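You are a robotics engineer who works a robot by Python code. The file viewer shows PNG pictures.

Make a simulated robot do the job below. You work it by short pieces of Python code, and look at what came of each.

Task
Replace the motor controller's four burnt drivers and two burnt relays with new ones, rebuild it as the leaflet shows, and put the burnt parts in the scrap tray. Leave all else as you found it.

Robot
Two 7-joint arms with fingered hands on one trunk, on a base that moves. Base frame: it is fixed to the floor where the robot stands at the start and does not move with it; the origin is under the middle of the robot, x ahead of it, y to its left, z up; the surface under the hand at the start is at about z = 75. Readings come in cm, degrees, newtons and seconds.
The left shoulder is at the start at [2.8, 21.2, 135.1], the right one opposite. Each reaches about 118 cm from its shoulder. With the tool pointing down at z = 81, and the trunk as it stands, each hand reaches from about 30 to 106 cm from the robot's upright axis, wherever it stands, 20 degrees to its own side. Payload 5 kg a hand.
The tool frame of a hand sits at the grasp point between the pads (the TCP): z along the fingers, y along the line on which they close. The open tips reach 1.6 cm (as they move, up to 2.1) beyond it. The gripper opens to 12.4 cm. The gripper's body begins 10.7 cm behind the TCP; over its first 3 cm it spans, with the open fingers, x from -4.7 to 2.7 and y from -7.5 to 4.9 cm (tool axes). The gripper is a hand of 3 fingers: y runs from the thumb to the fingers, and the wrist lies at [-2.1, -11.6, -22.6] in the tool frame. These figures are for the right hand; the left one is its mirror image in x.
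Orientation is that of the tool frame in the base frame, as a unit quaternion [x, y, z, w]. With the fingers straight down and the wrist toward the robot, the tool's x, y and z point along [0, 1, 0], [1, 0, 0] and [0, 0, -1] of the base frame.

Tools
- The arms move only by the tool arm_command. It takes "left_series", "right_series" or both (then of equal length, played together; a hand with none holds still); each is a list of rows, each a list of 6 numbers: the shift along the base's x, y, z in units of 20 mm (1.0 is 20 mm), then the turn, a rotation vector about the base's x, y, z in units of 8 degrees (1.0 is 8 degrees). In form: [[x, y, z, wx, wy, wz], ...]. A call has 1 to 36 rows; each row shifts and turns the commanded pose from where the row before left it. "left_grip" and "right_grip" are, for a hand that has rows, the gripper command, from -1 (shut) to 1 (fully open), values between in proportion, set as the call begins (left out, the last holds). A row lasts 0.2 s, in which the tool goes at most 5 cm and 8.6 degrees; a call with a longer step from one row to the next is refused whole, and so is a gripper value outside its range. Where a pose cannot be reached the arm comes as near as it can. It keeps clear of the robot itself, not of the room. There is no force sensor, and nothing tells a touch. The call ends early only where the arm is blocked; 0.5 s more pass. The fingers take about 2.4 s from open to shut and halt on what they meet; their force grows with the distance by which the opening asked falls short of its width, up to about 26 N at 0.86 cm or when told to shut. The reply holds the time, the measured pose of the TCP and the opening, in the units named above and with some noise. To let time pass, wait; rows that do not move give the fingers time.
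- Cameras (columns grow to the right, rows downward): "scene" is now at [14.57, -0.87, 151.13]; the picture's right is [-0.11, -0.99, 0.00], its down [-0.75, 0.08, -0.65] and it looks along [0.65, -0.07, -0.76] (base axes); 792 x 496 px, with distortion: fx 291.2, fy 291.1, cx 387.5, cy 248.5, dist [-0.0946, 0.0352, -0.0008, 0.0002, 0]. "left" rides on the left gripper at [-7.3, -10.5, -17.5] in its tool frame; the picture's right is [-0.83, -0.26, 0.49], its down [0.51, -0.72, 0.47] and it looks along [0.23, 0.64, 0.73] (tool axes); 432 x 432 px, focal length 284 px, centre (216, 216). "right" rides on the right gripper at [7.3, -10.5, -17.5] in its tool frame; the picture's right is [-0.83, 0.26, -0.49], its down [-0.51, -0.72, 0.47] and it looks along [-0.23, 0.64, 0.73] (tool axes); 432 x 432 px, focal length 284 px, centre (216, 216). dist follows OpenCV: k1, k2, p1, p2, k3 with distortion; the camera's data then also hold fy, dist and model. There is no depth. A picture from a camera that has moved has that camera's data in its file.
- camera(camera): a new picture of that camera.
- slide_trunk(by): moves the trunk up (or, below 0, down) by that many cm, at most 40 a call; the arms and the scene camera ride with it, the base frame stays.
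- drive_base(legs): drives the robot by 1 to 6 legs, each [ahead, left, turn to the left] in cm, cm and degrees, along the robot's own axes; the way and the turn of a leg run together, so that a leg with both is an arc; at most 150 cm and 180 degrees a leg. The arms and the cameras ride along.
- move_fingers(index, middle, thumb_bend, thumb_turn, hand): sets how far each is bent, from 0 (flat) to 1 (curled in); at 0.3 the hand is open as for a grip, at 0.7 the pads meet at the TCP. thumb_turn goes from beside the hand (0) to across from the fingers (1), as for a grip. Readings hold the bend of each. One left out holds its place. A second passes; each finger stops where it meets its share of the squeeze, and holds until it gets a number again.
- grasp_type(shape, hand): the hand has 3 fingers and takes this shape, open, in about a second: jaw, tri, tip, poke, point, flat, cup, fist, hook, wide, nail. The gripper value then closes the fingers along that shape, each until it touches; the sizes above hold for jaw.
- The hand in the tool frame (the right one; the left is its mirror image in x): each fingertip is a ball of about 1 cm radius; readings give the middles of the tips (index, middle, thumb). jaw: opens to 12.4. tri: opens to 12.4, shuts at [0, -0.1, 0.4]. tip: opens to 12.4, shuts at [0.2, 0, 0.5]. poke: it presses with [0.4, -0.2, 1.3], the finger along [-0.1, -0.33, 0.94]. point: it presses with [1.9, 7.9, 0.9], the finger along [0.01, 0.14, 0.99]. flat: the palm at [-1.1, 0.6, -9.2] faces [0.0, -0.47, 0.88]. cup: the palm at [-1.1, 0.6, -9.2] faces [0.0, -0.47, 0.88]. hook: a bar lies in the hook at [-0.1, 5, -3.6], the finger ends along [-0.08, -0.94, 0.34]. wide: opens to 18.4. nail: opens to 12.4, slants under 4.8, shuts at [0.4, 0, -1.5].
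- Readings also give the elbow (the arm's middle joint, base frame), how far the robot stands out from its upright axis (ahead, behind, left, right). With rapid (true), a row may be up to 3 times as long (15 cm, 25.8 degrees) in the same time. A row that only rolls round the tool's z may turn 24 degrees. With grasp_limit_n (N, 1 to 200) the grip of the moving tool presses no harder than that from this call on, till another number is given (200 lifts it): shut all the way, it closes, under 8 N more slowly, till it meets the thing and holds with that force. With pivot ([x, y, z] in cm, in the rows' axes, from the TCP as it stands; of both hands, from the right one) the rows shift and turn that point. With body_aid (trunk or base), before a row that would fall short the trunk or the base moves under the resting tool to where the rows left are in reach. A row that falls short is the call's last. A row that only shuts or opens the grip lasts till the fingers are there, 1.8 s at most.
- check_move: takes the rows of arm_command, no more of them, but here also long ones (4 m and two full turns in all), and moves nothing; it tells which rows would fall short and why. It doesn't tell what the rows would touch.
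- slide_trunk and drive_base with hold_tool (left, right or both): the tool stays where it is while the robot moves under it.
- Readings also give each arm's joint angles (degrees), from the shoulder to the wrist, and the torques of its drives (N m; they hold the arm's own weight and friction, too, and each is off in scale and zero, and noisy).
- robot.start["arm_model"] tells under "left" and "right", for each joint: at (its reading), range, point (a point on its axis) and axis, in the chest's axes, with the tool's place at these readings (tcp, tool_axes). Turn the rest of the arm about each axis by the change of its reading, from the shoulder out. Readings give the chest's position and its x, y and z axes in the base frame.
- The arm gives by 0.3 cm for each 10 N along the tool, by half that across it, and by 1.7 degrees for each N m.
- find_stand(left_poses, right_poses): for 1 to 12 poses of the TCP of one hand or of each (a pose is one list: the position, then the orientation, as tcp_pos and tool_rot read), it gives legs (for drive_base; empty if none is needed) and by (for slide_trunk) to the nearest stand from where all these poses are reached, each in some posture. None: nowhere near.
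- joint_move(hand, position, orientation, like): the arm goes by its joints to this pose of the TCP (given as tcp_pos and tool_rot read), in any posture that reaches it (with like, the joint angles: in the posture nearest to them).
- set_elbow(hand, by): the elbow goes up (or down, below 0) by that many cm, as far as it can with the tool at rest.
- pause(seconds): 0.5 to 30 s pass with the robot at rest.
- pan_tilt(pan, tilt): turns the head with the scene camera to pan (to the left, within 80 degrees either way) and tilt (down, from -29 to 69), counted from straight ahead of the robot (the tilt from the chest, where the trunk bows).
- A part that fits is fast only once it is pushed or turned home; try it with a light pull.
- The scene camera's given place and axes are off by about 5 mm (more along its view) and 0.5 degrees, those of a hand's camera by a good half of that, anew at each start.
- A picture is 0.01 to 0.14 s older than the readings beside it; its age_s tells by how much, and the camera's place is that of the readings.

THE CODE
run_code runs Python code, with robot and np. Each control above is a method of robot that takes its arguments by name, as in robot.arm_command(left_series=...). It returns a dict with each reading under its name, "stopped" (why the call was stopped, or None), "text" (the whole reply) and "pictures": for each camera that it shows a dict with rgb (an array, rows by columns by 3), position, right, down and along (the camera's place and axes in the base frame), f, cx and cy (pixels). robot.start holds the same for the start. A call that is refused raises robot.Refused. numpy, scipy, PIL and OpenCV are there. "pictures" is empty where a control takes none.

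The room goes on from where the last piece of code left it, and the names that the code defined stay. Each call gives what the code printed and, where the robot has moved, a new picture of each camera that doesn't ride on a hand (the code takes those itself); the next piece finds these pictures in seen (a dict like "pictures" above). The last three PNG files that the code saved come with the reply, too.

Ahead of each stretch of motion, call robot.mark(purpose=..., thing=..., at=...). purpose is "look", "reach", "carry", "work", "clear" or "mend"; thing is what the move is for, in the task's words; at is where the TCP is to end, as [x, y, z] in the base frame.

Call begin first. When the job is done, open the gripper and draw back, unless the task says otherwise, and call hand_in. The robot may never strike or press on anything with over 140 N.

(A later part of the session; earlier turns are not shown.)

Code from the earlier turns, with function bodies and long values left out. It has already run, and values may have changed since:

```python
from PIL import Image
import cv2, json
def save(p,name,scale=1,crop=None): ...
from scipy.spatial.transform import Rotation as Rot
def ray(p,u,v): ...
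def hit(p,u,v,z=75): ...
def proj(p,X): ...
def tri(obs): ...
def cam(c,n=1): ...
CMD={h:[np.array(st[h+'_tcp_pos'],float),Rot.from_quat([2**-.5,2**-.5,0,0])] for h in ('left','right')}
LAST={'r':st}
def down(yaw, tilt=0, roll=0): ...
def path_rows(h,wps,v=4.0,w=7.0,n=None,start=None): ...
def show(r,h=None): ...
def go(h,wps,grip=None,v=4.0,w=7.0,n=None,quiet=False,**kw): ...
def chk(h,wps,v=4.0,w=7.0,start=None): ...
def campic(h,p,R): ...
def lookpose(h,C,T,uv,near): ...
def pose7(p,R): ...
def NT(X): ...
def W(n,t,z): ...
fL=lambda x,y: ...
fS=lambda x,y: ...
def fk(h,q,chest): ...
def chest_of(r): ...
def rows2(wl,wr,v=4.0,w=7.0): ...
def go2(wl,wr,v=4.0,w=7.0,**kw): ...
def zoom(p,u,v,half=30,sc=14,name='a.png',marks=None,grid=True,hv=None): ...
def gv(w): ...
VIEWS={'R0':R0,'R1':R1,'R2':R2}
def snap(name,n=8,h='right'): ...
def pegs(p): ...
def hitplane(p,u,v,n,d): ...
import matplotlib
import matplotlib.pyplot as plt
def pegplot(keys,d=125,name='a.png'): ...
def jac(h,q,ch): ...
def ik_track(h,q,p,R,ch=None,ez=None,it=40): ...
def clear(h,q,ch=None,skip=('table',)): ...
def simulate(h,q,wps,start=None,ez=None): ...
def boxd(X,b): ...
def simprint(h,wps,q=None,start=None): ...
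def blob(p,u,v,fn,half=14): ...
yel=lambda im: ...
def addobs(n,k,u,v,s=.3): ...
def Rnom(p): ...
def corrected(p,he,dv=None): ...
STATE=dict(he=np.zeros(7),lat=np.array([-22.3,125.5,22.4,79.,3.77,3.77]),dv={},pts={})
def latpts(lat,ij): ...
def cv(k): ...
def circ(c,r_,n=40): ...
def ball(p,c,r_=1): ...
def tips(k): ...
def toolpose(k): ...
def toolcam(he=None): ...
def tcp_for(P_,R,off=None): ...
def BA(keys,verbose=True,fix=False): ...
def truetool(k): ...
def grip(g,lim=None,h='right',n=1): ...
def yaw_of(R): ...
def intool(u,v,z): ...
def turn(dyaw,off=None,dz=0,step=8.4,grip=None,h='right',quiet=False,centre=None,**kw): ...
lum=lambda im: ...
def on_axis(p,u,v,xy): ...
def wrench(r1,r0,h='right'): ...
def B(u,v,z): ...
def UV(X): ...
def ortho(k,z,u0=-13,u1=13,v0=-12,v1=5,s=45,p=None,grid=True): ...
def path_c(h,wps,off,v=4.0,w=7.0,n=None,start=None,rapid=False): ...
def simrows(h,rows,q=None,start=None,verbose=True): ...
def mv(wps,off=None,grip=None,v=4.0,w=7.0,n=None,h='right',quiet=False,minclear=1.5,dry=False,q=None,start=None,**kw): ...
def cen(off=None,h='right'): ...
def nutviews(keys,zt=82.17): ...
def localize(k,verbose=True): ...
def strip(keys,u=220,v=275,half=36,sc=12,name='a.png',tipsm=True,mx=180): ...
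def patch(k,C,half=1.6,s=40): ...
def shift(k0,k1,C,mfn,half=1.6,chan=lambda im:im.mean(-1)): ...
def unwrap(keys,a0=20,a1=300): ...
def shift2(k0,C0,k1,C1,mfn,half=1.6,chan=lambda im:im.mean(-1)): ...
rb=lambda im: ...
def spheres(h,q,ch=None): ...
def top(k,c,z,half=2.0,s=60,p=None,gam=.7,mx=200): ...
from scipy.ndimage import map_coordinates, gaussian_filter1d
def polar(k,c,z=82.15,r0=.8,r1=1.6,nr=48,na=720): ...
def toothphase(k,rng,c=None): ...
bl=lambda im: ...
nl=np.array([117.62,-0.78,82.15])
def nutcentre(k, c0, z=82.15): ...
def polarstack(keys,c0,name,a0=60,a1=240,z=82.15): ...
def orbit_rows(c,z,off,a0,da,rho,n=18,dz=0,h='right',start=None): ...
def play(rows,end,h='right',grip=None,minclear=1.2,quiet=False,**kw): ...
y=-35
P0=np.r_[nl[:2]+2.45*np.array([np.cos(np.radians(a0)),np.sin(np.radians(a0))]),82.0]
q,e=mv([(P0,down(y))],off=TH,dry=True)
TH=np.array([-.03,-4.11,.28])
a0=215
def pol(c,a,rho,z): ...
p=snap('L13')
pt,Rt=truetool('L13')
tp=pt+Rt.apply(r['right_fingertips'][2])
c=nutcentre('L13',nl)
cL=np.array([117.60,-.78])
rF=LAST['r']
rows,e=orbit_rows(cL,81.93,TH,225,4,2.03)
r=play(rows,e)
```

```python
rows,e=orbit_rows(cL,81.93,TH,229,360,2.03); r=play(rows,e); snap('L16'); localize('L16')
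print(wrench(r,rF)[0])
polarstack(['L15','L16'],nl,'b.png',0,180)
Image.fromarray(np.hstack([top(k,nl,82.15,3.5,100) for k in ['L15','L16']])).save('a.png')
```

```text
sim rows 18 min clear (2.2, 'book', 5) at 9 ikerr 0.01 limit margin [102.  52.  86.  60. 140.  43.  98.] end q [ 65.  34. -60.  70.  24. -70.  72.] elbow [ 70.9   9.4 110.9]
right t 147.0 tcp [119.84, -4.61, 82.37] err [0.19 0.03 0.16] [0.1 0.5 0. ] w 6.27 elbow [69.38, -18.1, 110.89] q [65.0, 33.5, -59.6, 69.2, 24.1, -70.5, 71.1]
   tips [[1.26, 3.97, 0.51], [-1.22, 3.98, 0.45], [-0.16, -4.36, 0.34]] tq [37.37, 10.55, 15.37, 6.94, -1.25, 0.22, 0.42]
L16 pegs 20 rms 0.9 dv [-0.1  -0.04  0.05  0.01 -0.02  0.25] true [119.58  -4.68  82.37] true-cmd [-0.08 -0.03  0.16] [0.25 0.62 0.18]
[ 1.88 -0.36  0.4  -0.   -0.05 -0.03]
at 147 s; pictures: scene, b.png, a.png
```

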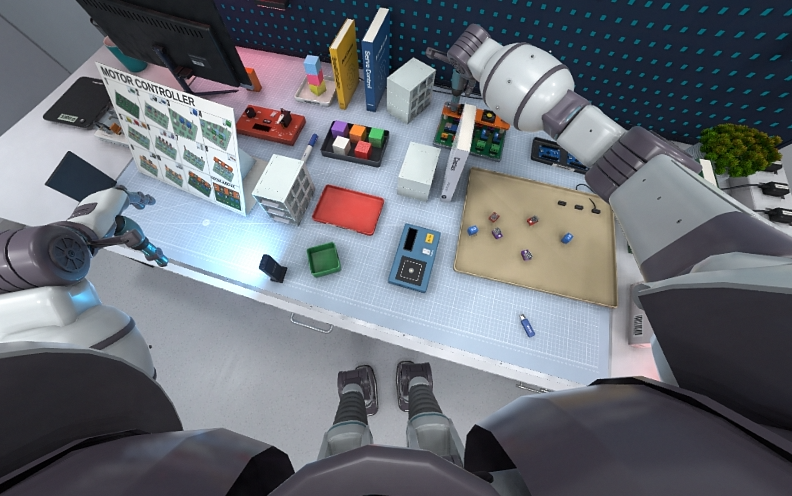

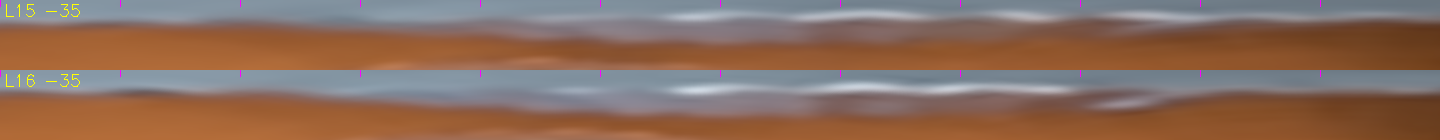

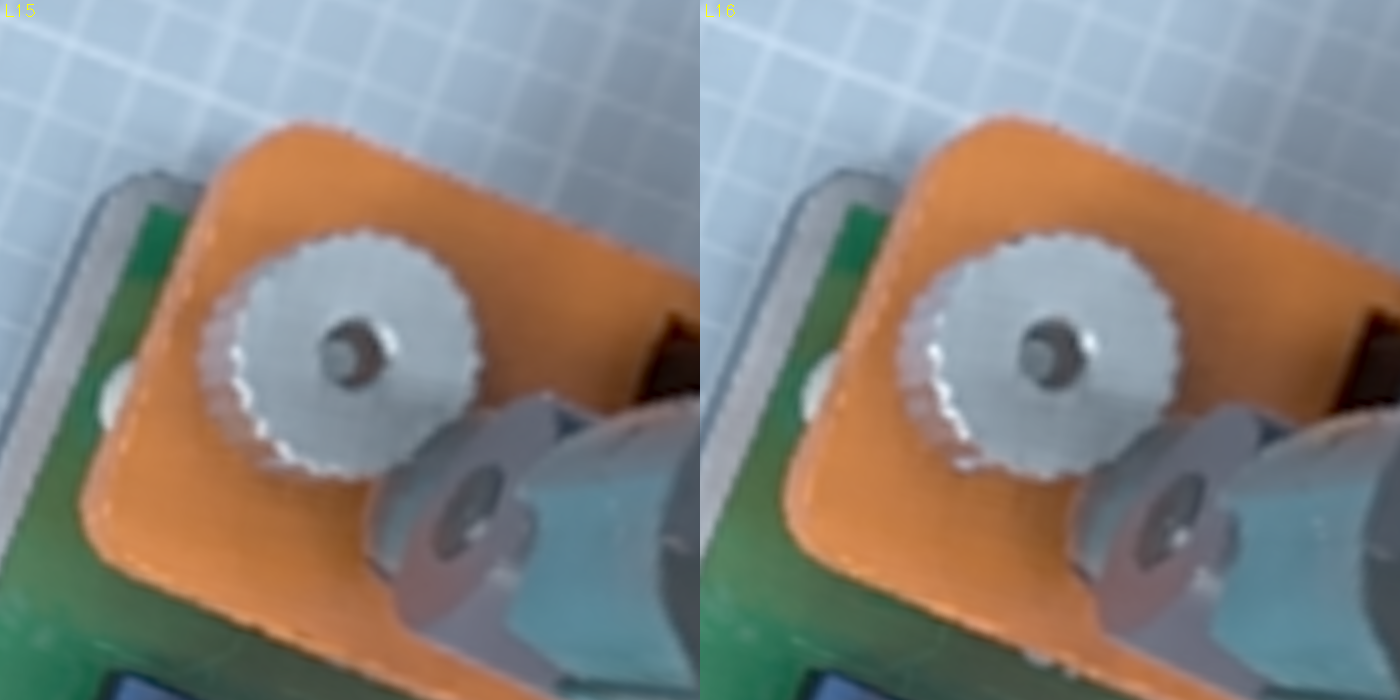

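```python
def edge(k,c0,a0,a1,z=82.15):
    c=nutcentre(k,c0,z); im=polar(k,c,z,r0=1.0,r1=1.5,nr=40,na=1440); g=im[...,2]; idx=np.arange(int(a0*4),int(a1*4))%1440
    g=g[:,idx]; hi=gaussian_filter1d(g[:4].mean(0),20); lo=gaussian_filter1d(g[-4:].mean(0),20); s=1.0+.5*((g-lo)/(hi-lo)).mean(0)
    return np.arange(int(a0*4),int(a1*4))/4,s-gaussian_filter1d(s,32,mode='nearest')
def harm(a,s,Ns=(18,20,22,24,26,28,30)):
    w=np.hanning(len(s)+80)[40:-40]; z=[(s*w*np.exp(-1j*N*np.radians(a))).sum()/w.sum()*2 for N in Ns]; return z
import matplotlib; matplotlib.use('Agg'); import matplotlib.pyplot as plt
fig,ax=plt.subplots(figsize=(14,7))
for i,k in enumerate(['R56','R57','L13','L14','L15','L16']):
    a,s=edge(k,nl,-95,45); z=harm(a,s); print(k,np.round(np.abs(z)*100,2),'phase20',round((-np.degrees(np.angle(z[1]))/20)%18,1),'phase24',round((-np.degrees(np.angle(z[3]))/24)%15,1))
    ax.plot(a,np.clip(s,-.04,.04)-i*.06,label=k)
ax.legend(); ax.grid(); ax.set_xticks(range(-90,46,15)); fig.savefig('a.png')
```

```text
Traceback (most recent call last):
  File "code95", line 7, in <module>
    import matplotlib; matplotlib.use('Agg'); import matplotlib.pyplot as plt
    ^^^^^^^^^^^^^^^^^
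ModuleNotFoundError: No module named 'matplotlib'
at 147 s; pictures: none, as the robot has not moved
```

```python
def plotedges(keys,c0,a0,a1,name='a.png',z=82.15):
    im=np.full((100*len(keys)+30,int((a1-a0)*10),3),255,np.uint8)
    for x in range(0,im.shape[1],150): cv2.line(im,(x,0),(x,im.shape[0]),(200,200,200),1); cv2.putText(im,str(a0+x//10),(x+2,im.shape[0]-5),0,.45,(0,0,0),1)
    for i,k in enumerate(keys):
        if k not in STATE['dv']: localize(k,False)
        a,s=edge(k,c0,a0,a1,z); zz=harm(a,s); print(k,np.round(np.abs(zz)*100,2),'phase20',round((-np.degrees(np.angle(zz[1]))/20)%18,1),'phase24',round((-np.degrees(np.angle(zz[3]))/24)%15,1))
        cv2.polylines(im,[np.c_[(a-a0)*10,50+100*i-np.clip(s,-.04,.04)*1200].astype(np.int32)],False,(0,0,200),1,cv2.LINE_AA); cv2.putText(im,k,(4,100*i+16),0,.55,(200,0,0),1)
    Image.fromarray(im).save(name)
plotedges(['R56','R57','L13','L14','L15','L16'],nl,-95,45)
```

```text
R56 [0.3  0.38 0.8  0.89 0.35 0.09 0.07] phase20 17.8 phase24 8.0
R57 [6.55 6.5  6.07 4.13 2.57 2.21 1.77] phase20 0.7 phase24 12.8
L13 [0.24 0.14 0.47 1.35 1.18 0.39 0.12] phase20 9.2 phase24 11.9
L14 [0.25 0.26 0.83 1.56 1.13 0.16 0.17] phase20 2.3 phase24 10.8
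L15 [0.22 0.13 0.18 1.08 1.38 0.66 0.07] phase20 10.8 phase24 9.9
L16 [0.19 0.25 0.6  1.47 0.99 0.16 0.1 ] phase20 11.0 phase24 10.5
at 147 s; pictures: a.png
```

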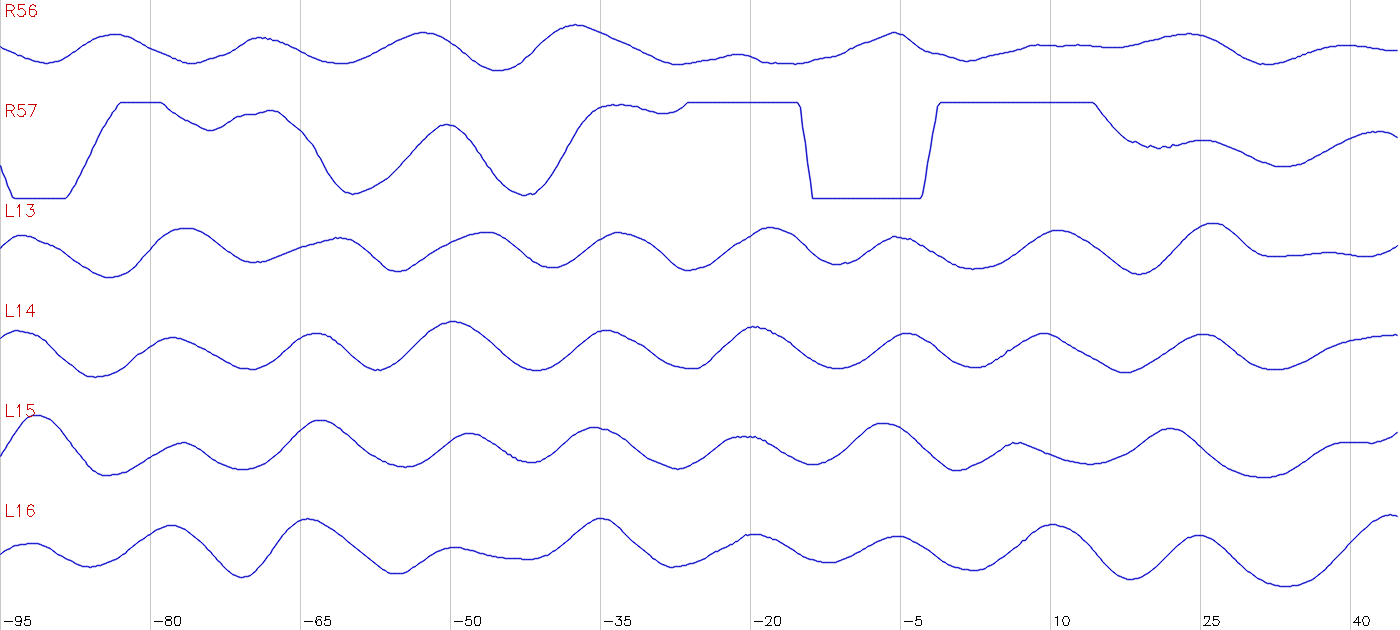

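```python
def side(k,c0,a0=60,a1=220,z=82.15,r=1.18):
    if k not in STATE['dv']: localize(k,False)
    c=nutcentre(k,c0,z); p=cv(k); a=np.radians(np.arange(a0*8,a1*8)/8); zs=np.linspace(z+.15,z-1.05,60); A,Z=np.meshgrid(a,zs)
    X=np.stack([c[0]+r*np.cos(A),c[1]+r*np.sin(A),Z],-1); uv=proj(p,X.reshape(-1,3)).reshape(A.shape+(2,)).astype(np.float32)
    im=cv2.remap(p['rgbf'].astype(np.float32),uv[...,0],uv[...,1],cv2.INTER_CUBIC).mean(2)
    hp=im-cv2.GaussianBlur(im,(0,0),sigmaX=45,sigmaY=.5); o=np.clip(128+hp*14,0,255).astype(np.uint8); o=np.dstack([o]*3)
    cv2.putText(o,'%s %.0f'%(k,yaw_of(Rot.from_quat(VIEWS[k]['r']['right_tool_rot']))),(4,16),0,.55,(255,255,0),1)
    for x in range(0,o.shape[1],120): cv2.line(o,(x,0),(x,8),(255,0,255),2)
    return o
Image.fromarray(np.vstack([side(k,nl) for k in ['R56','R57']+['L%d'%i for i in range(17)]])).save('a.png')
Image.fromarray(np.vstack([side(k,[110.4,-18.15],80,240) for k in ['R42','R43','R44','T0','T1','T2','T3','T4','T5','T6','R45','R47','R48']])).save('b.png')
```

```text
at 147 s; pictures: a.png, b.png
```

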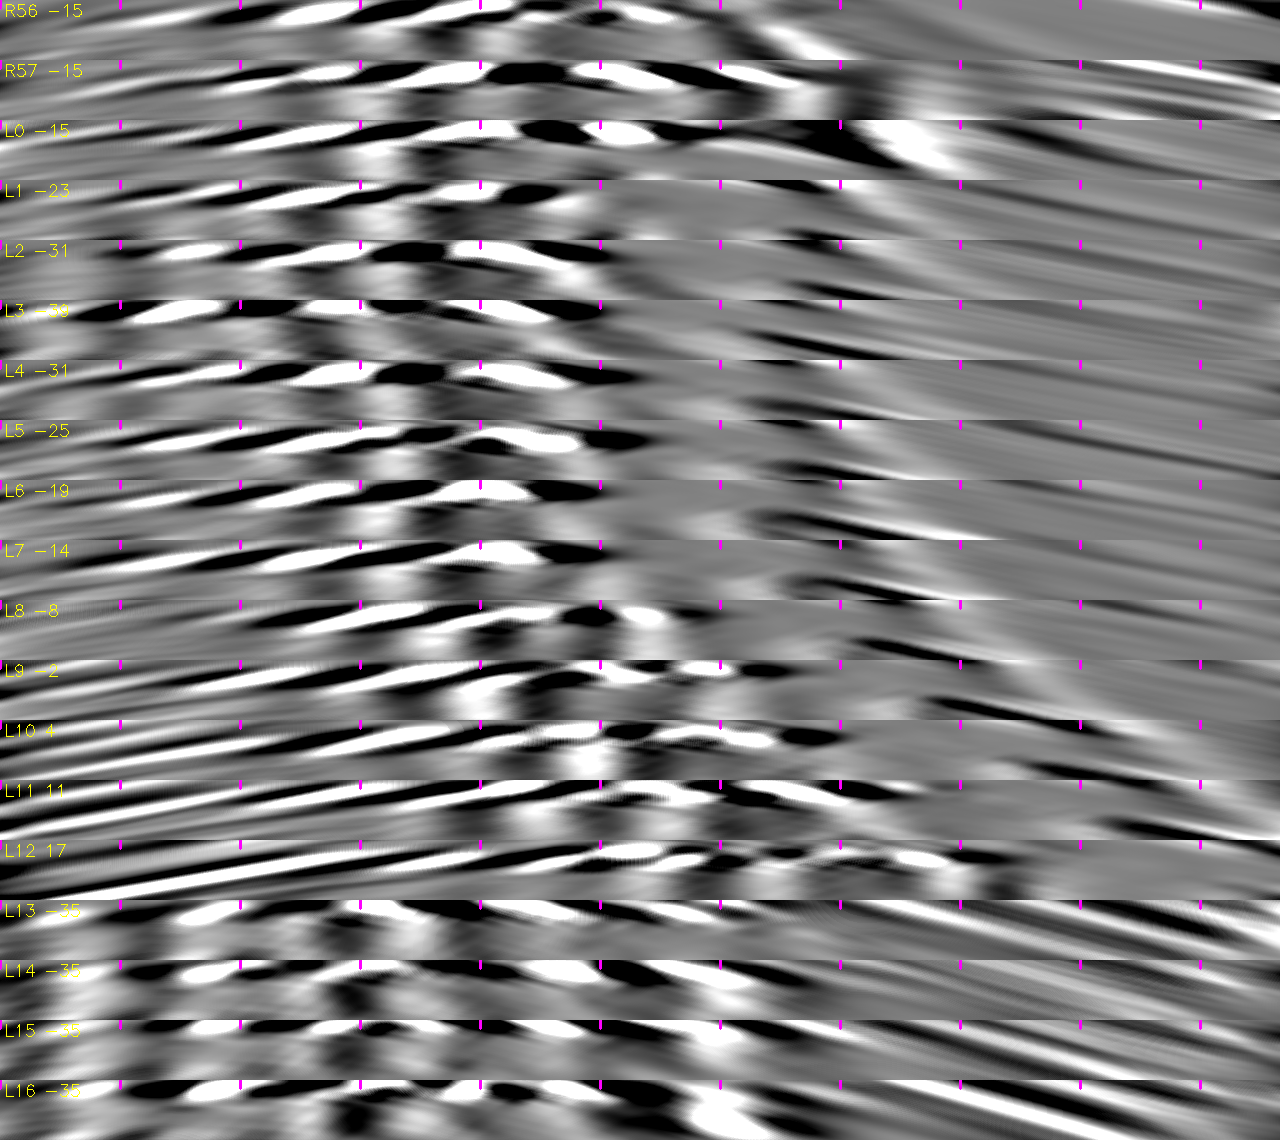

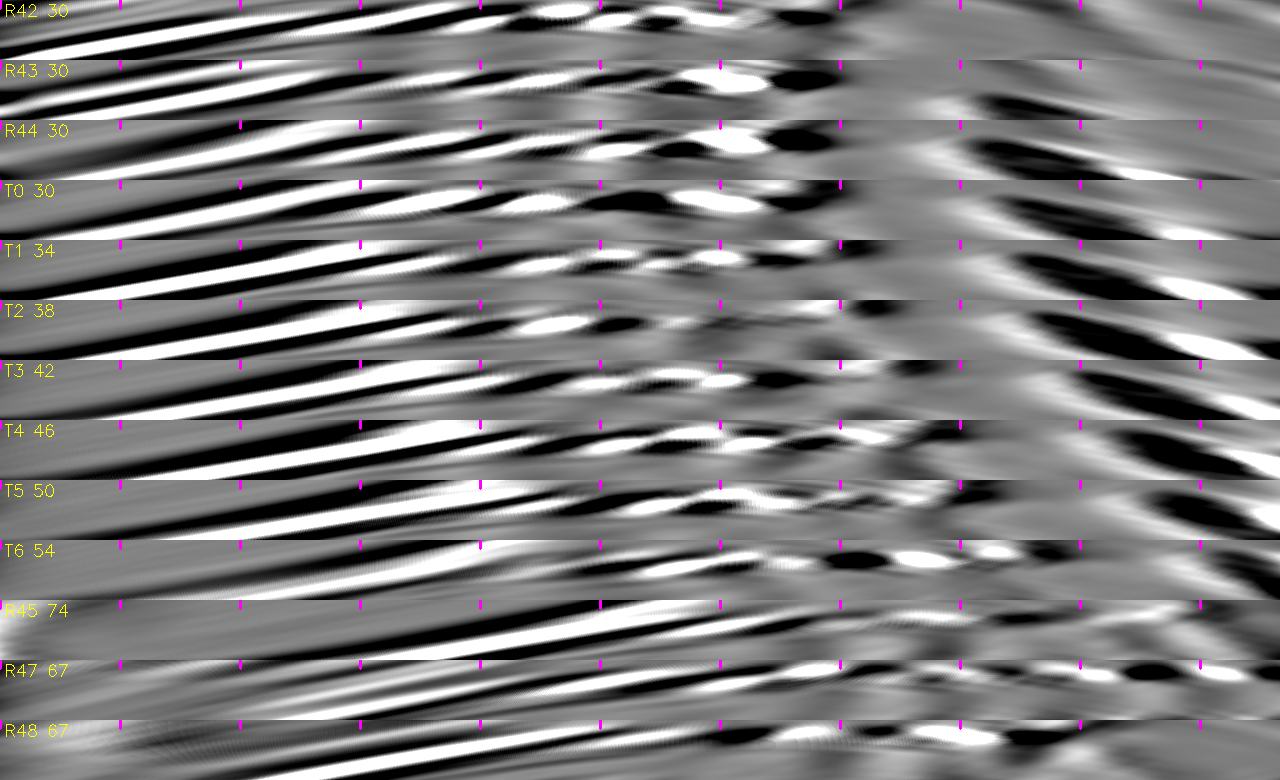

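```python
OFFN=np.array([-.03,.22,.45])
cLn=np.array([117.58,-.82,81.88])
R1_=down(-42); thumb_end=tcp_for(cLn,R1_,OFFN)+R1_.apply(TH)
robot.mark(purpose='work',thing='left knurled nut',at=tcp_for(cLn,R1_,OFFN).round(1).tolist())
r=mv([(pol(nl,195,2.9,82.05),down(-38)),(thumb_end,R1_)],off=TH,v=2.0)
snap('L17'); localize('L17'); pt,Rt=truetool('L17'); c=nutcentre('L17',nl); print('nut',c,'in tool',Rt.inv().apply(np.r_[c,82.15]-pt))
rF=r
r=grip(-1,16); snap('L18'); print(wrench(r,rF)[0])
Image.fromarray(np.hstack([top(k,nl,82.15,3.5,100) for k in ['L17','L18']])).save('a.png')
```

```text
sim rows 4 min clear (1.9, 'book', 5) at 3 ikerr 0.0 limit margin [106.  55.  87.  70. 141.  36.  91.] end q [ 64.  32. -60.  73.  20. -79.  81.] elbow [ 70.3  11.  109.5]
right t 148.3 tcp [117.46, -0.55, 82.39] err [0.02 0.1  0.06] [0.  0.  0.2] w 6.04 elbow [69.36, -16.62, 109.51] q [63.9, 31.6, -60.1, 73.4, 20.4, -78.5, 80.9]
   tips [1.26, 3.97, 0.51] [-0.02, -4.16, 0.28] tq [37.04, 9.12, 15.71, 7.48, -1.06, -0.11, 0.33]
L17 pegs 25 rms 0.69 dv [-0.15  0.03 -0.02 -0.01  0.07  0.14] true [117.46  -0.65  82.33] true-cmd [0.02 0.   0.  ] [0.15 0.02 0.15]
nut [117.6075  -0.7925] in tool [-0.00667514  0.20975073  0.18369159]
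grip 151.2 2.83 [[1.21, 1.79, 0.38], [-1.34, 2.81, 0.3], [0.04, -1.75, 0.23]] [117.39, -0.42, 82.32] None
[-1.87 -4.12 -0.68  0.13 -1.16  0.25]
at 151 s; pictures: scene, a.png
```

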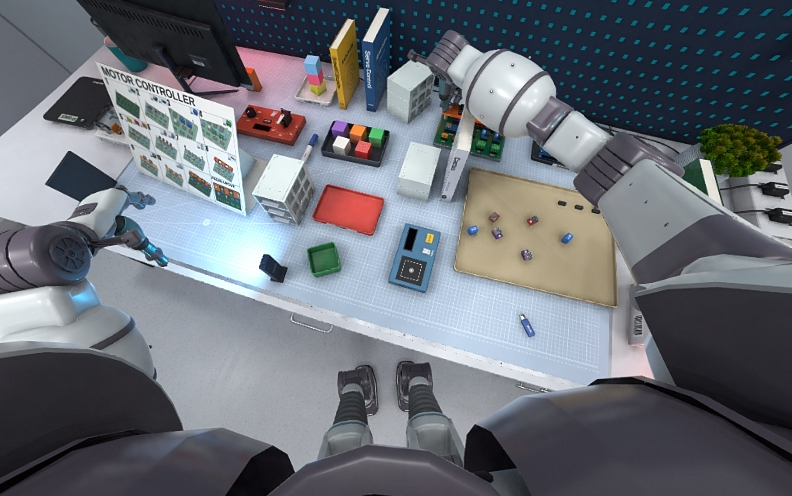

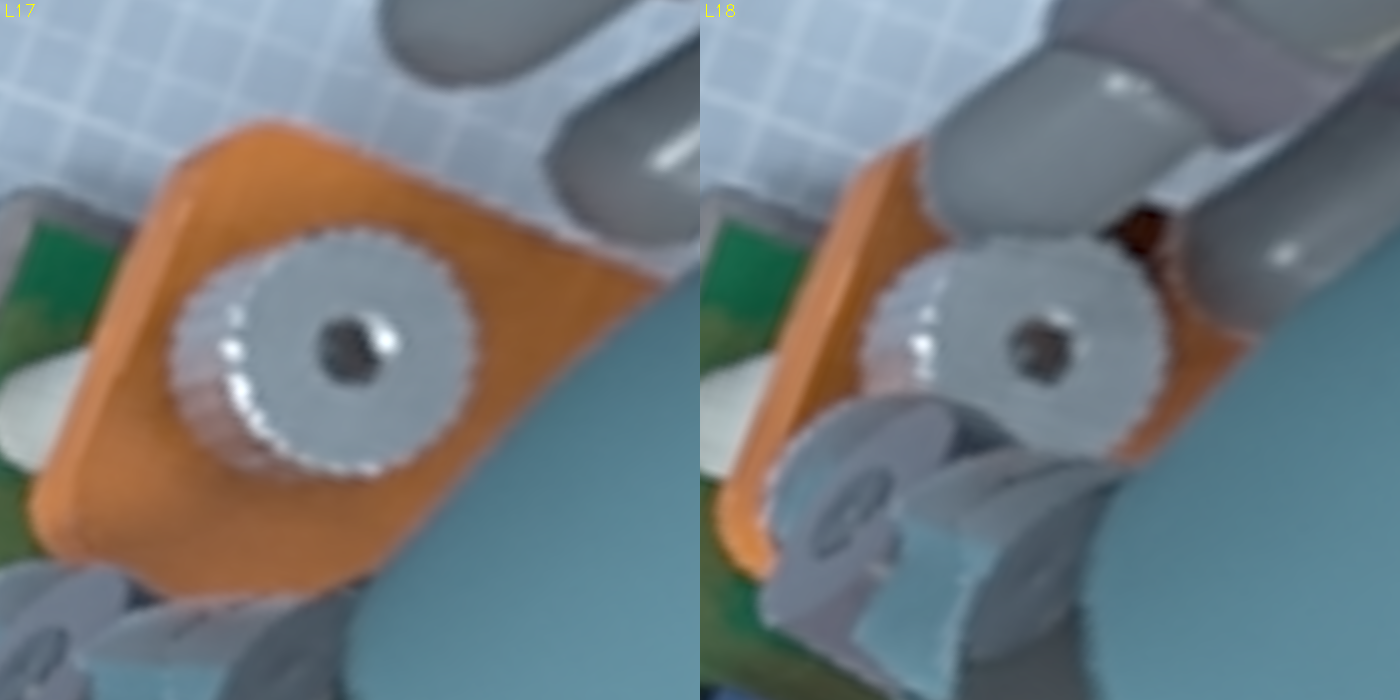

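```python
print(simrows('right',path_c('right',[(cLn,down(55))],OFFN)[0])[1])
r=turn(24,OFFN,centre=cLn+[0,0,.12]); snap('L19'); print(r['right_fingertips'],wrench(r,rF)[0])
```

```text
sim rows 16 min clear (1.3, 'book', 14) at 10 ikerr 0.01 limit margin [100.  56.  80.  54.  70.  38.  94.] end q [ 70.  36. -63.  56.  94. -53. -52.] elbow [ 72.4   8.1 114.2]
1.3
right t 152.3 tcp [117.3, -0.33, 82.31] err [-0.08  0.39 -0.14] [-0.1  0.2 -0.1] w 2.15 elbow [67.79, -20.21, 111.04] q [64.2, 37.0, -62.5, 76.9, 28.1, -63.7, 60.9]
   tips [1.29, 1.58, 0.5] [0.3, -1.59, 0.32] tq [36.36, 19.3, 18.44, 3.11, -2.54, -0.61, 0.09]
[[1.29, 1.58, 0.5], [-1.3, 2.46, 0.3], [0.3, -1.59, 0.32]] [ -3.08 -12.49   0.64   1.47  -1.32   1.  ]
at 152 s; pictures: scene
```

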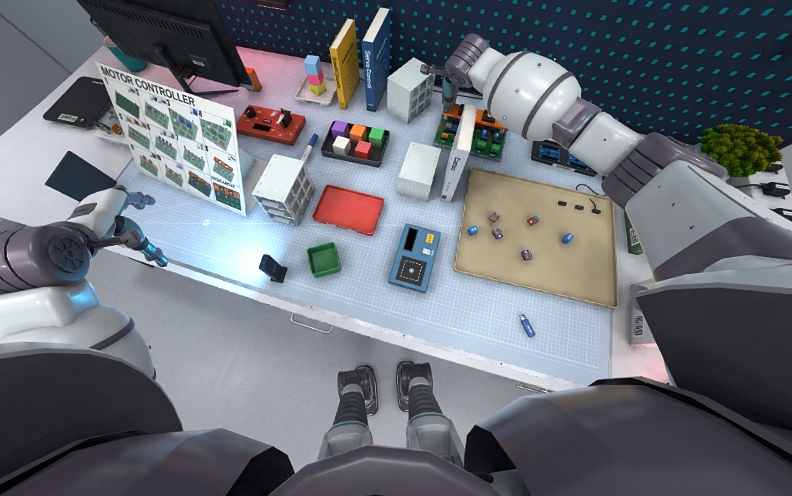

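```python
localize('L18'); localize('L19')
Image.fromarray(np.hstack([top(k,nl,82.15,3.5,100) for k in ['L18','L19']])).save('a.png')
Image.fromarray(np.vstack([side(k,nl) for k in ['L16','L17','L18','L19']])).save('b.png')
for k in ['R57','L0','L1','L2','L3','L8','L12','L17','L18','L19']: print(k,VIEWS[k]['r']['right_bend'],VIEWS[k]['r']['right_fingertips'],VIEWS[k]['r']['right_grip_width'])
```

```text
L18 pegs 26 rms 0.68 dv [-0.02 -0.12 -0.05 -0.03  0.04  0.06] true [117.36  -0.49  82.35] true-cmd [-0.08  0.16  0.02] [0.21 0.05 0.26]
L19 pegs 16 rms 0.82 dv [-0.02 -0.13 -0.12 -0.08  0.06  0.03] true [117.22  -0.33  82.45] true-cmd [-0.16  0.39 -0.  ] [-0.32  0.39 -0.09]
R57 [0.59, 0.6, 0.6, 1.0] [[1.21, 2.66, 0.55], [-1.24, 2.61, 0.52], [-0.08, -2.76, 0.3]] 3.19
L0 [0.59, 0.62, 0.65, 1.0] [[1.24, 2.55, 0.54], [-1.21, 2.23, 0.53], [-0.05, -1.96, 0.4]] 2.0
L1 [0.62, 0.63, 0.68, 1.0] [[1.23, 2.22, 0.46], [-1.27, 2.05, 0.58], [-0.25, -1.83, 0.5]] 1.43
L2 [0.64, 0.65, 0.68, 1.0] [[1.34, 1.93, 0.48], [-1.24, 1.88, 0.42], [-0.29, -1.47, 0.41]] 1.39
L3 [0.64, 0.65, 0.68, 1.0] [[1.34, 1.95, 0.41], [-1.24, 1.88, 0.42], [-0.55, -1.44, 0.31]] 1.34
L8 [0.62, 0.67, 0.68, 1.0] [[1.4, 2.25, 0.48], [-1.4, 1.66, 0.34], [0.32, -1.46, 0.36]] 1.4
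L12 [0.64, 0.65, 0.68, 1.0] [[1.3, 2.04, 0.44], [-1.27, 1.8, 0.41], [-0.51, -1.31, 0.29]] 1.46
L17 [0.5, 0.5, 0.5, 1.0] [[1.26, 3.97, 0.51], [-1.22, 3.98, 0.45], [-0.02, -4.16, 0.28]] 6.04
L18 [0.65, 0.59, 0.63, 1.0] [[1.21, 1.79, 0.38], [-1.34, 2.81, 0.3], [0.04, -1.75, 0.23]] 2.83
L19 [0.66, 0.62, 0.64, 1.0] [[1.29, 1.58, 0.5], [-1.3, 2.46, 0.3], [0.3, -1.59, 0.32]] 2.15
at 152 s; pictures: a.png, b.png
```

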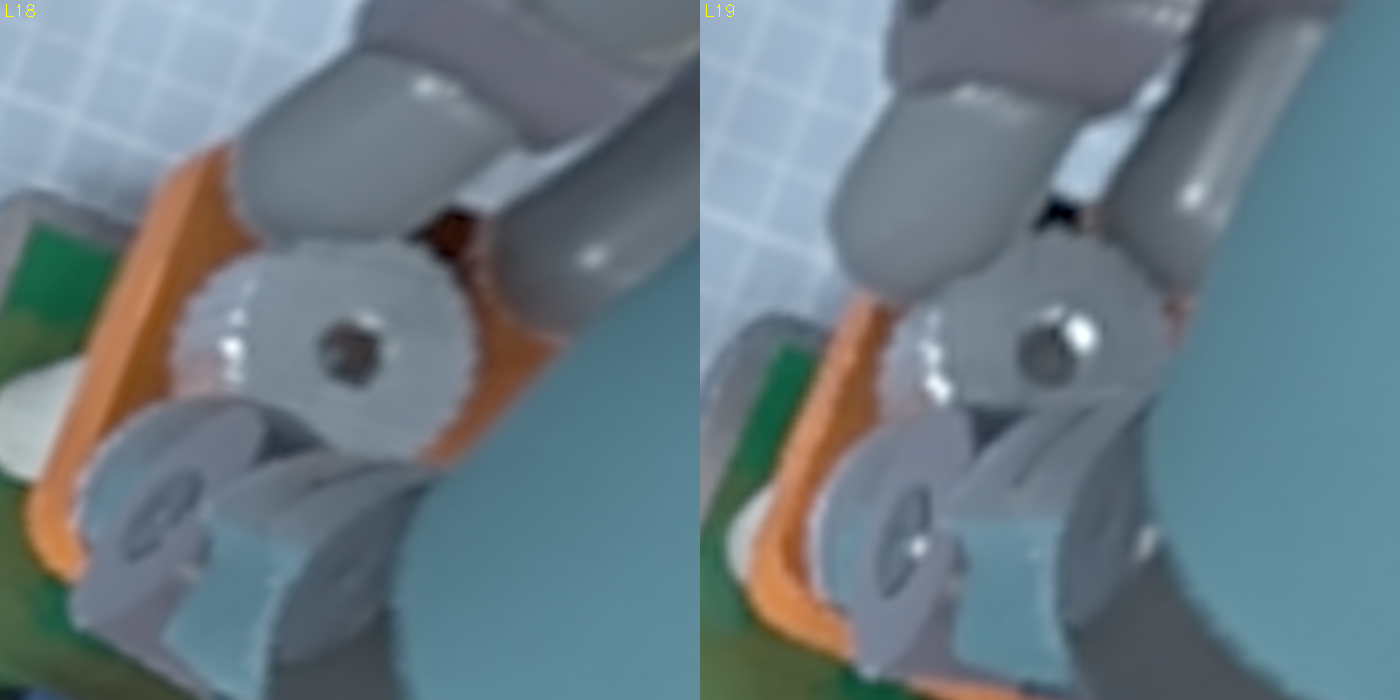

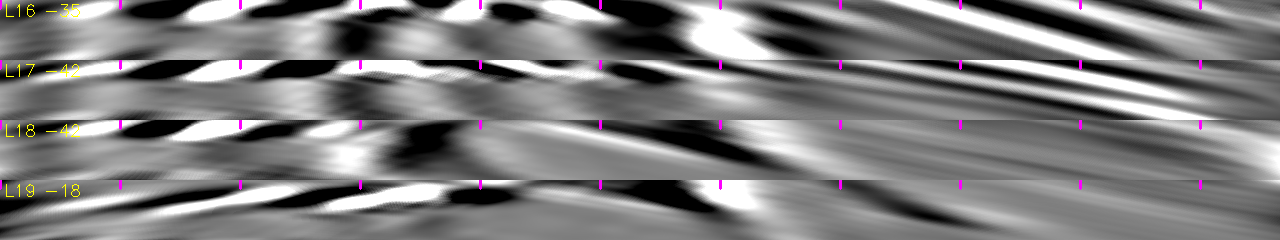

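```python
OFFX=np.array([-.30,.45,.45])
r=turn(32,OFFX,centre=[117.58,-.82,82.0]); snap('L20'); print(r['right_fingertips'],wrench(r,rF)[0])
localize('L20'); pt,Rt=truetool('L20'); c=nutcentre('L20',nl); print('nut',c,'in tool',Rt.inv().apply(np.r_[c,82.15]-pt))
Image.fromarray(np.hstack([top(k,nl,82.15,3.5,100) for k in ['L12','L20']])).save('a.png')
```

```text
right t 153.8 tcp [117.02, -0.16, 82.37] err [-0.05  0.48 -0.08] [-0.3  0.1  0.1] w 1.69 elbow [66.71, -23.42, 113.56] q [66.9, 41.4, -66.5, 74.3, 51.9, -45.7, 21.3]
   tips [1.27, 1.07, 0.43] [0.47, -1.09, 0.15] tq [38.14, 20.78, 20.43, -0.19, -2.15, 0.67, -0.1]
[[1.27, 1.07, 0.43], [-1.31, 2.47, 0.36], [0.47, -1.09, 0.15]] [  7.98 -16.71  -1.9    3.34   0.3    2.08]
L20 pegs 13 rms 0.85 dv [-0.01  0.07 -0.03 -0.14  0.06 -0.09] true [116.92  -0.24  82.36] true-cmd [-0.15  0.4  -0.09] [-0.43  0.26  0.01]
nut [118.1825  -0.8175] in tool [-0.86753741  1.08454645  0.21243566]
at 154 s; pictures: scene, a.png
```

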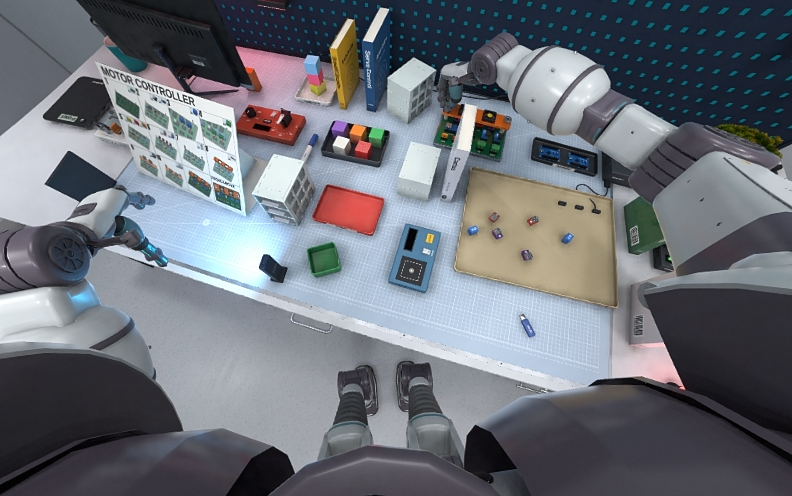

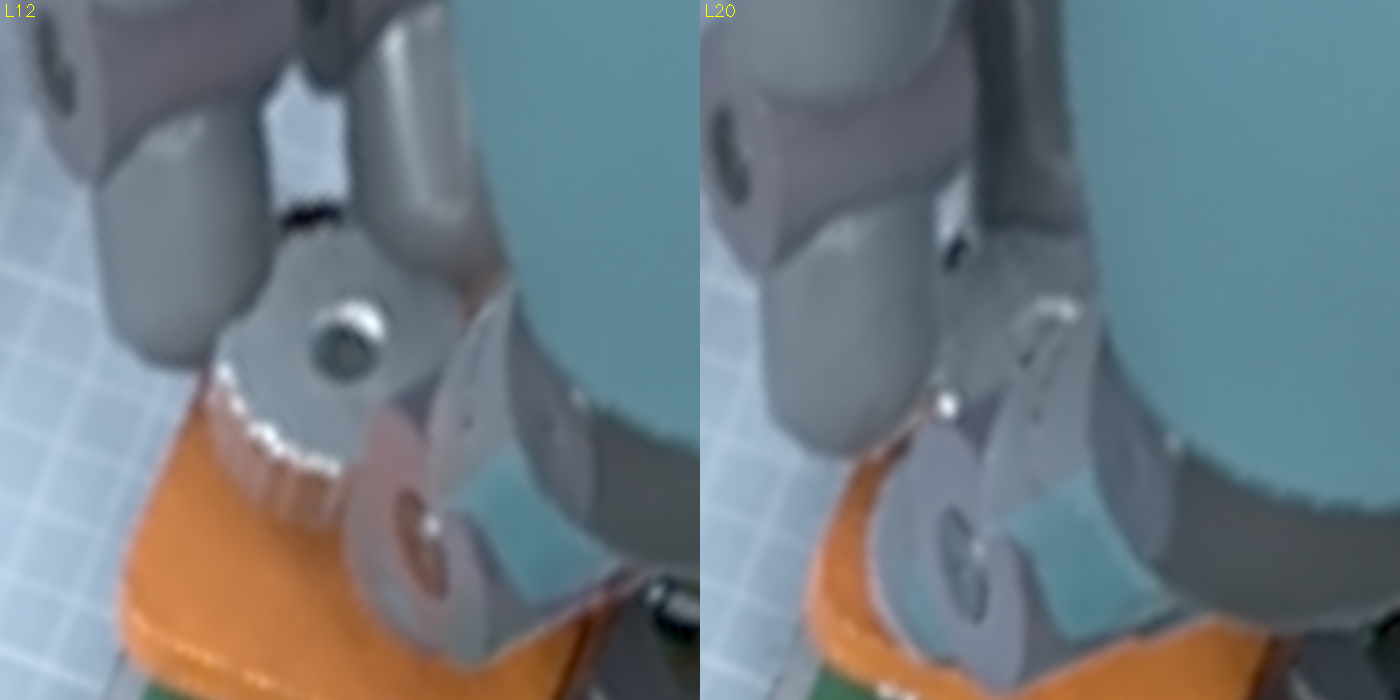

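```python
def stroke_rows(c,off,y1,step=16,wait=0,dz=0,h='right'):
    p,R=CMD[h]; y0=yaw_of(R); d=y1-y0; c0=p+R.apply(off); N=max(2,int(np.ceil(abs(d)/step+1))); w=np.ones(N); w[0]=w[-1]=.5
    f=np.r_[0,np.cumsum(w)]/w.sum(); c=np.array(c,float)
    Ps=[c0+(c-c0)*min(1,i/2)+[0,0,dz*a]-(Rot.from_euler('z',d*a,degrees=True)*R).apply(off) for i,a in enumerate(f)]
    rows=[np.zeros(6)]*wait+[np.r_[(Ps[i+1]-Ps[i])/2,0,0,d*(f[i+1]-f[i])/8] for i in range(N)]
    return np.array(rows),[Ps[-1],Rot.from_euler('z',d,degrees=True)*R]
def nutin(k,c0,z=82.15):
    localize(k,False); pt,Rt=truetool(k); c=nutcentre(k,c0,z); print(k,'nut',c.round(2),'in tool',Rt.inv().apply(np.r_[c,z]-pt).round(2),'true-cmd',(pt-VIEWS[k]['cmd'][0]).round(2)); return c
r=grip(gv(3.2),26)
cLn=np.array([117.58,-.82,81.98])
rows,e=stroke_rows(cLn,OFFN,-42,8.4); r=play(rows,e); rF=r
snap('L21'); nutin('L21',nl)
Image.fromarray(np.hstack([top(k,nl,82.15,3.5,100) for k in ['L17','L21']])).save('a.png')
plotedges(['L16','L17','L21'],nl,-95,45,'b.png')
```

```text
grip 155.3 3.61 [[1.22, 2.54, 0.59], [-1.28, 3.04, 0.52], [-0.04, -2.63, 0.37]] [117.02, -0.7, 82.39] None
sim rows 8 min clear (2.1, 'book', 0) at 3 ikerr 0.01 limit margin [103.  55.  81.  67. 115.  36.  91.] end q [ 64.  32. -60.  74.  21. -79.  81.] elbow [ 70.5  10.9 109.8]
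right t 157.3 tcp [117.5, -0.76, 82.21] err [ 0.06 -0.11 -0.22] [0.  0.  0.1] w 3.25 elbow [69.33, -16.77, 109.72] q [64.4, 31.8, -60.7, 73.6, 20.6, -78.8, 81.2]
   tips [[1.22, 2.54, 0.59], [-1.17, 2.58, 0.56], [-0.04, -2.63, 0.37]] tq [36.82, 8.87, 15.49, 8.16, -0.81, -0.28, 0.29]
L21 nut [117.63  -0.78] in tool [0.03 0.18 0.19] true-cmd [ 0.04 -0.03 -0.09]
L16 [0.19 0.25 0.6  1.47 0.99 0.16 0.1 ] phase20 11.0 phase24 10.5
L17 [0.14 0.11 0.66 1.39 1.01 0.25 0.14] phase20 6.9 phase24 11.4
L21 [0.16 0.22 0.92 1.45 0.79 0.07 0.26] phase20 17.0 phase24 13.0
at 157 s; pictures: scene, a.png, b.png
```

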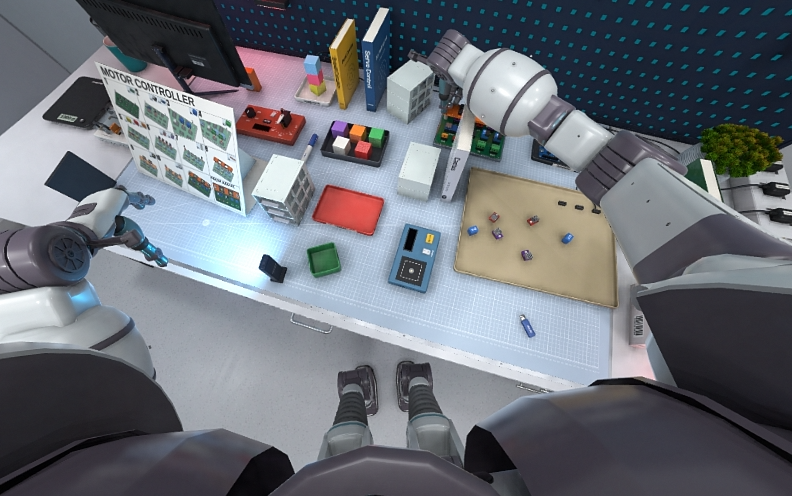

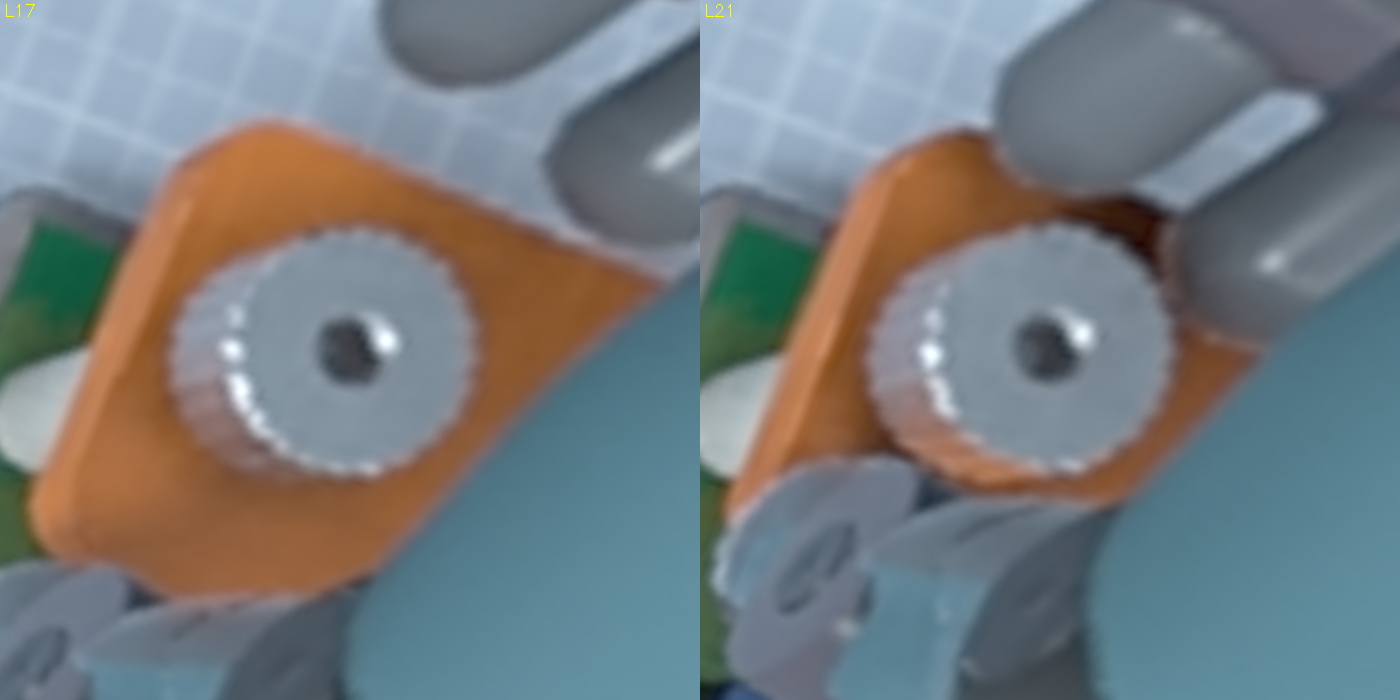

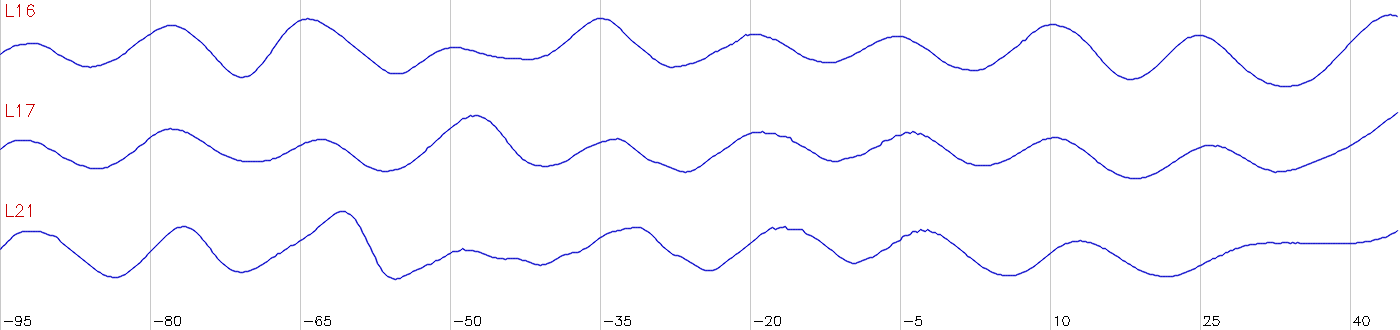

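```python
r=grip(gv(1.1)); snap('L22'); print(r['right_bend'],wrench(r,rF)[0])
r=turn(8,OFFN); snap('L23'); print(r['right_fingertips'],wrench(r,rF)[0])
r=turn(8,OFFN); snap('L24'); print(r['right_fingertips'],wrench(r,rF)[0])
polarstack(['L21','L22','L23','L24'],nl,'b.png',30,210)
Image.fromarray(np.hstack([top(k,nl,82.15,2.5,100) for k in ['L22','L23','L24']])).save('a.png')
```

```text
grip 158.6 1.72 [[1.23, 1.86, 0.52], [-1.28, 1.76, 0.39], [0.0, -1.64, 0.25]] [117.46, -0.56, 82.39] None
[0.65, 0.67, 0.65, 1.0] [ 1.35 -2.   -1.71 -0.09 -0.42  0.13]
right t 159.3 tcp [117.44, -0.52, 82.37] err [ 0.03  0.15 -0.06] [-0.2  0.3 -0.2] w 1.57 elbow [68.58, -18.12, 109.76] q [64.1, 33.6, -61.1, 75.2, 22.4, -74.1, 74.8]
   tips [1.36, 1.81, 0.46] [0.2, -1.78, 0.31] tq [34.44, 9.81, 16.06, 7.28, -0.91, 0.23, 0.33]
[[1.36, 1.81, 0.46], [-1.34, 1.63, 0.47], [0.2, -1.78, 0.31]] [-0.26 -2.25 -2.65  0.59 -0.75  0.51]
right t 159.9 tcp [117.46, -0.55, 82.37] err [ 0.06  0.15 -0.06] [-0.3  0.2 -0.3] w 1.67 elbow [68.18, -19.41, 110.14] q [63.9, 35.4, -61.5, 76.2, 24.6, -69.1, 68.0]
   tips [1.23, 1.89, 0.53] [0.29, -1.85, 0.28] tq [35.31, 9.54, 16.06, 7.52, -0.82, 0.12, 0.16]
[[1.23, 1.89, 0.53], [-1.34, 1.63, 0.47], [0.29, -1.85, 0.28]] [ 0.35 -1.87 -1.63  0.54 -0.3   0.54]
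at 160 s; pictures: scene, b.png, a.png
```

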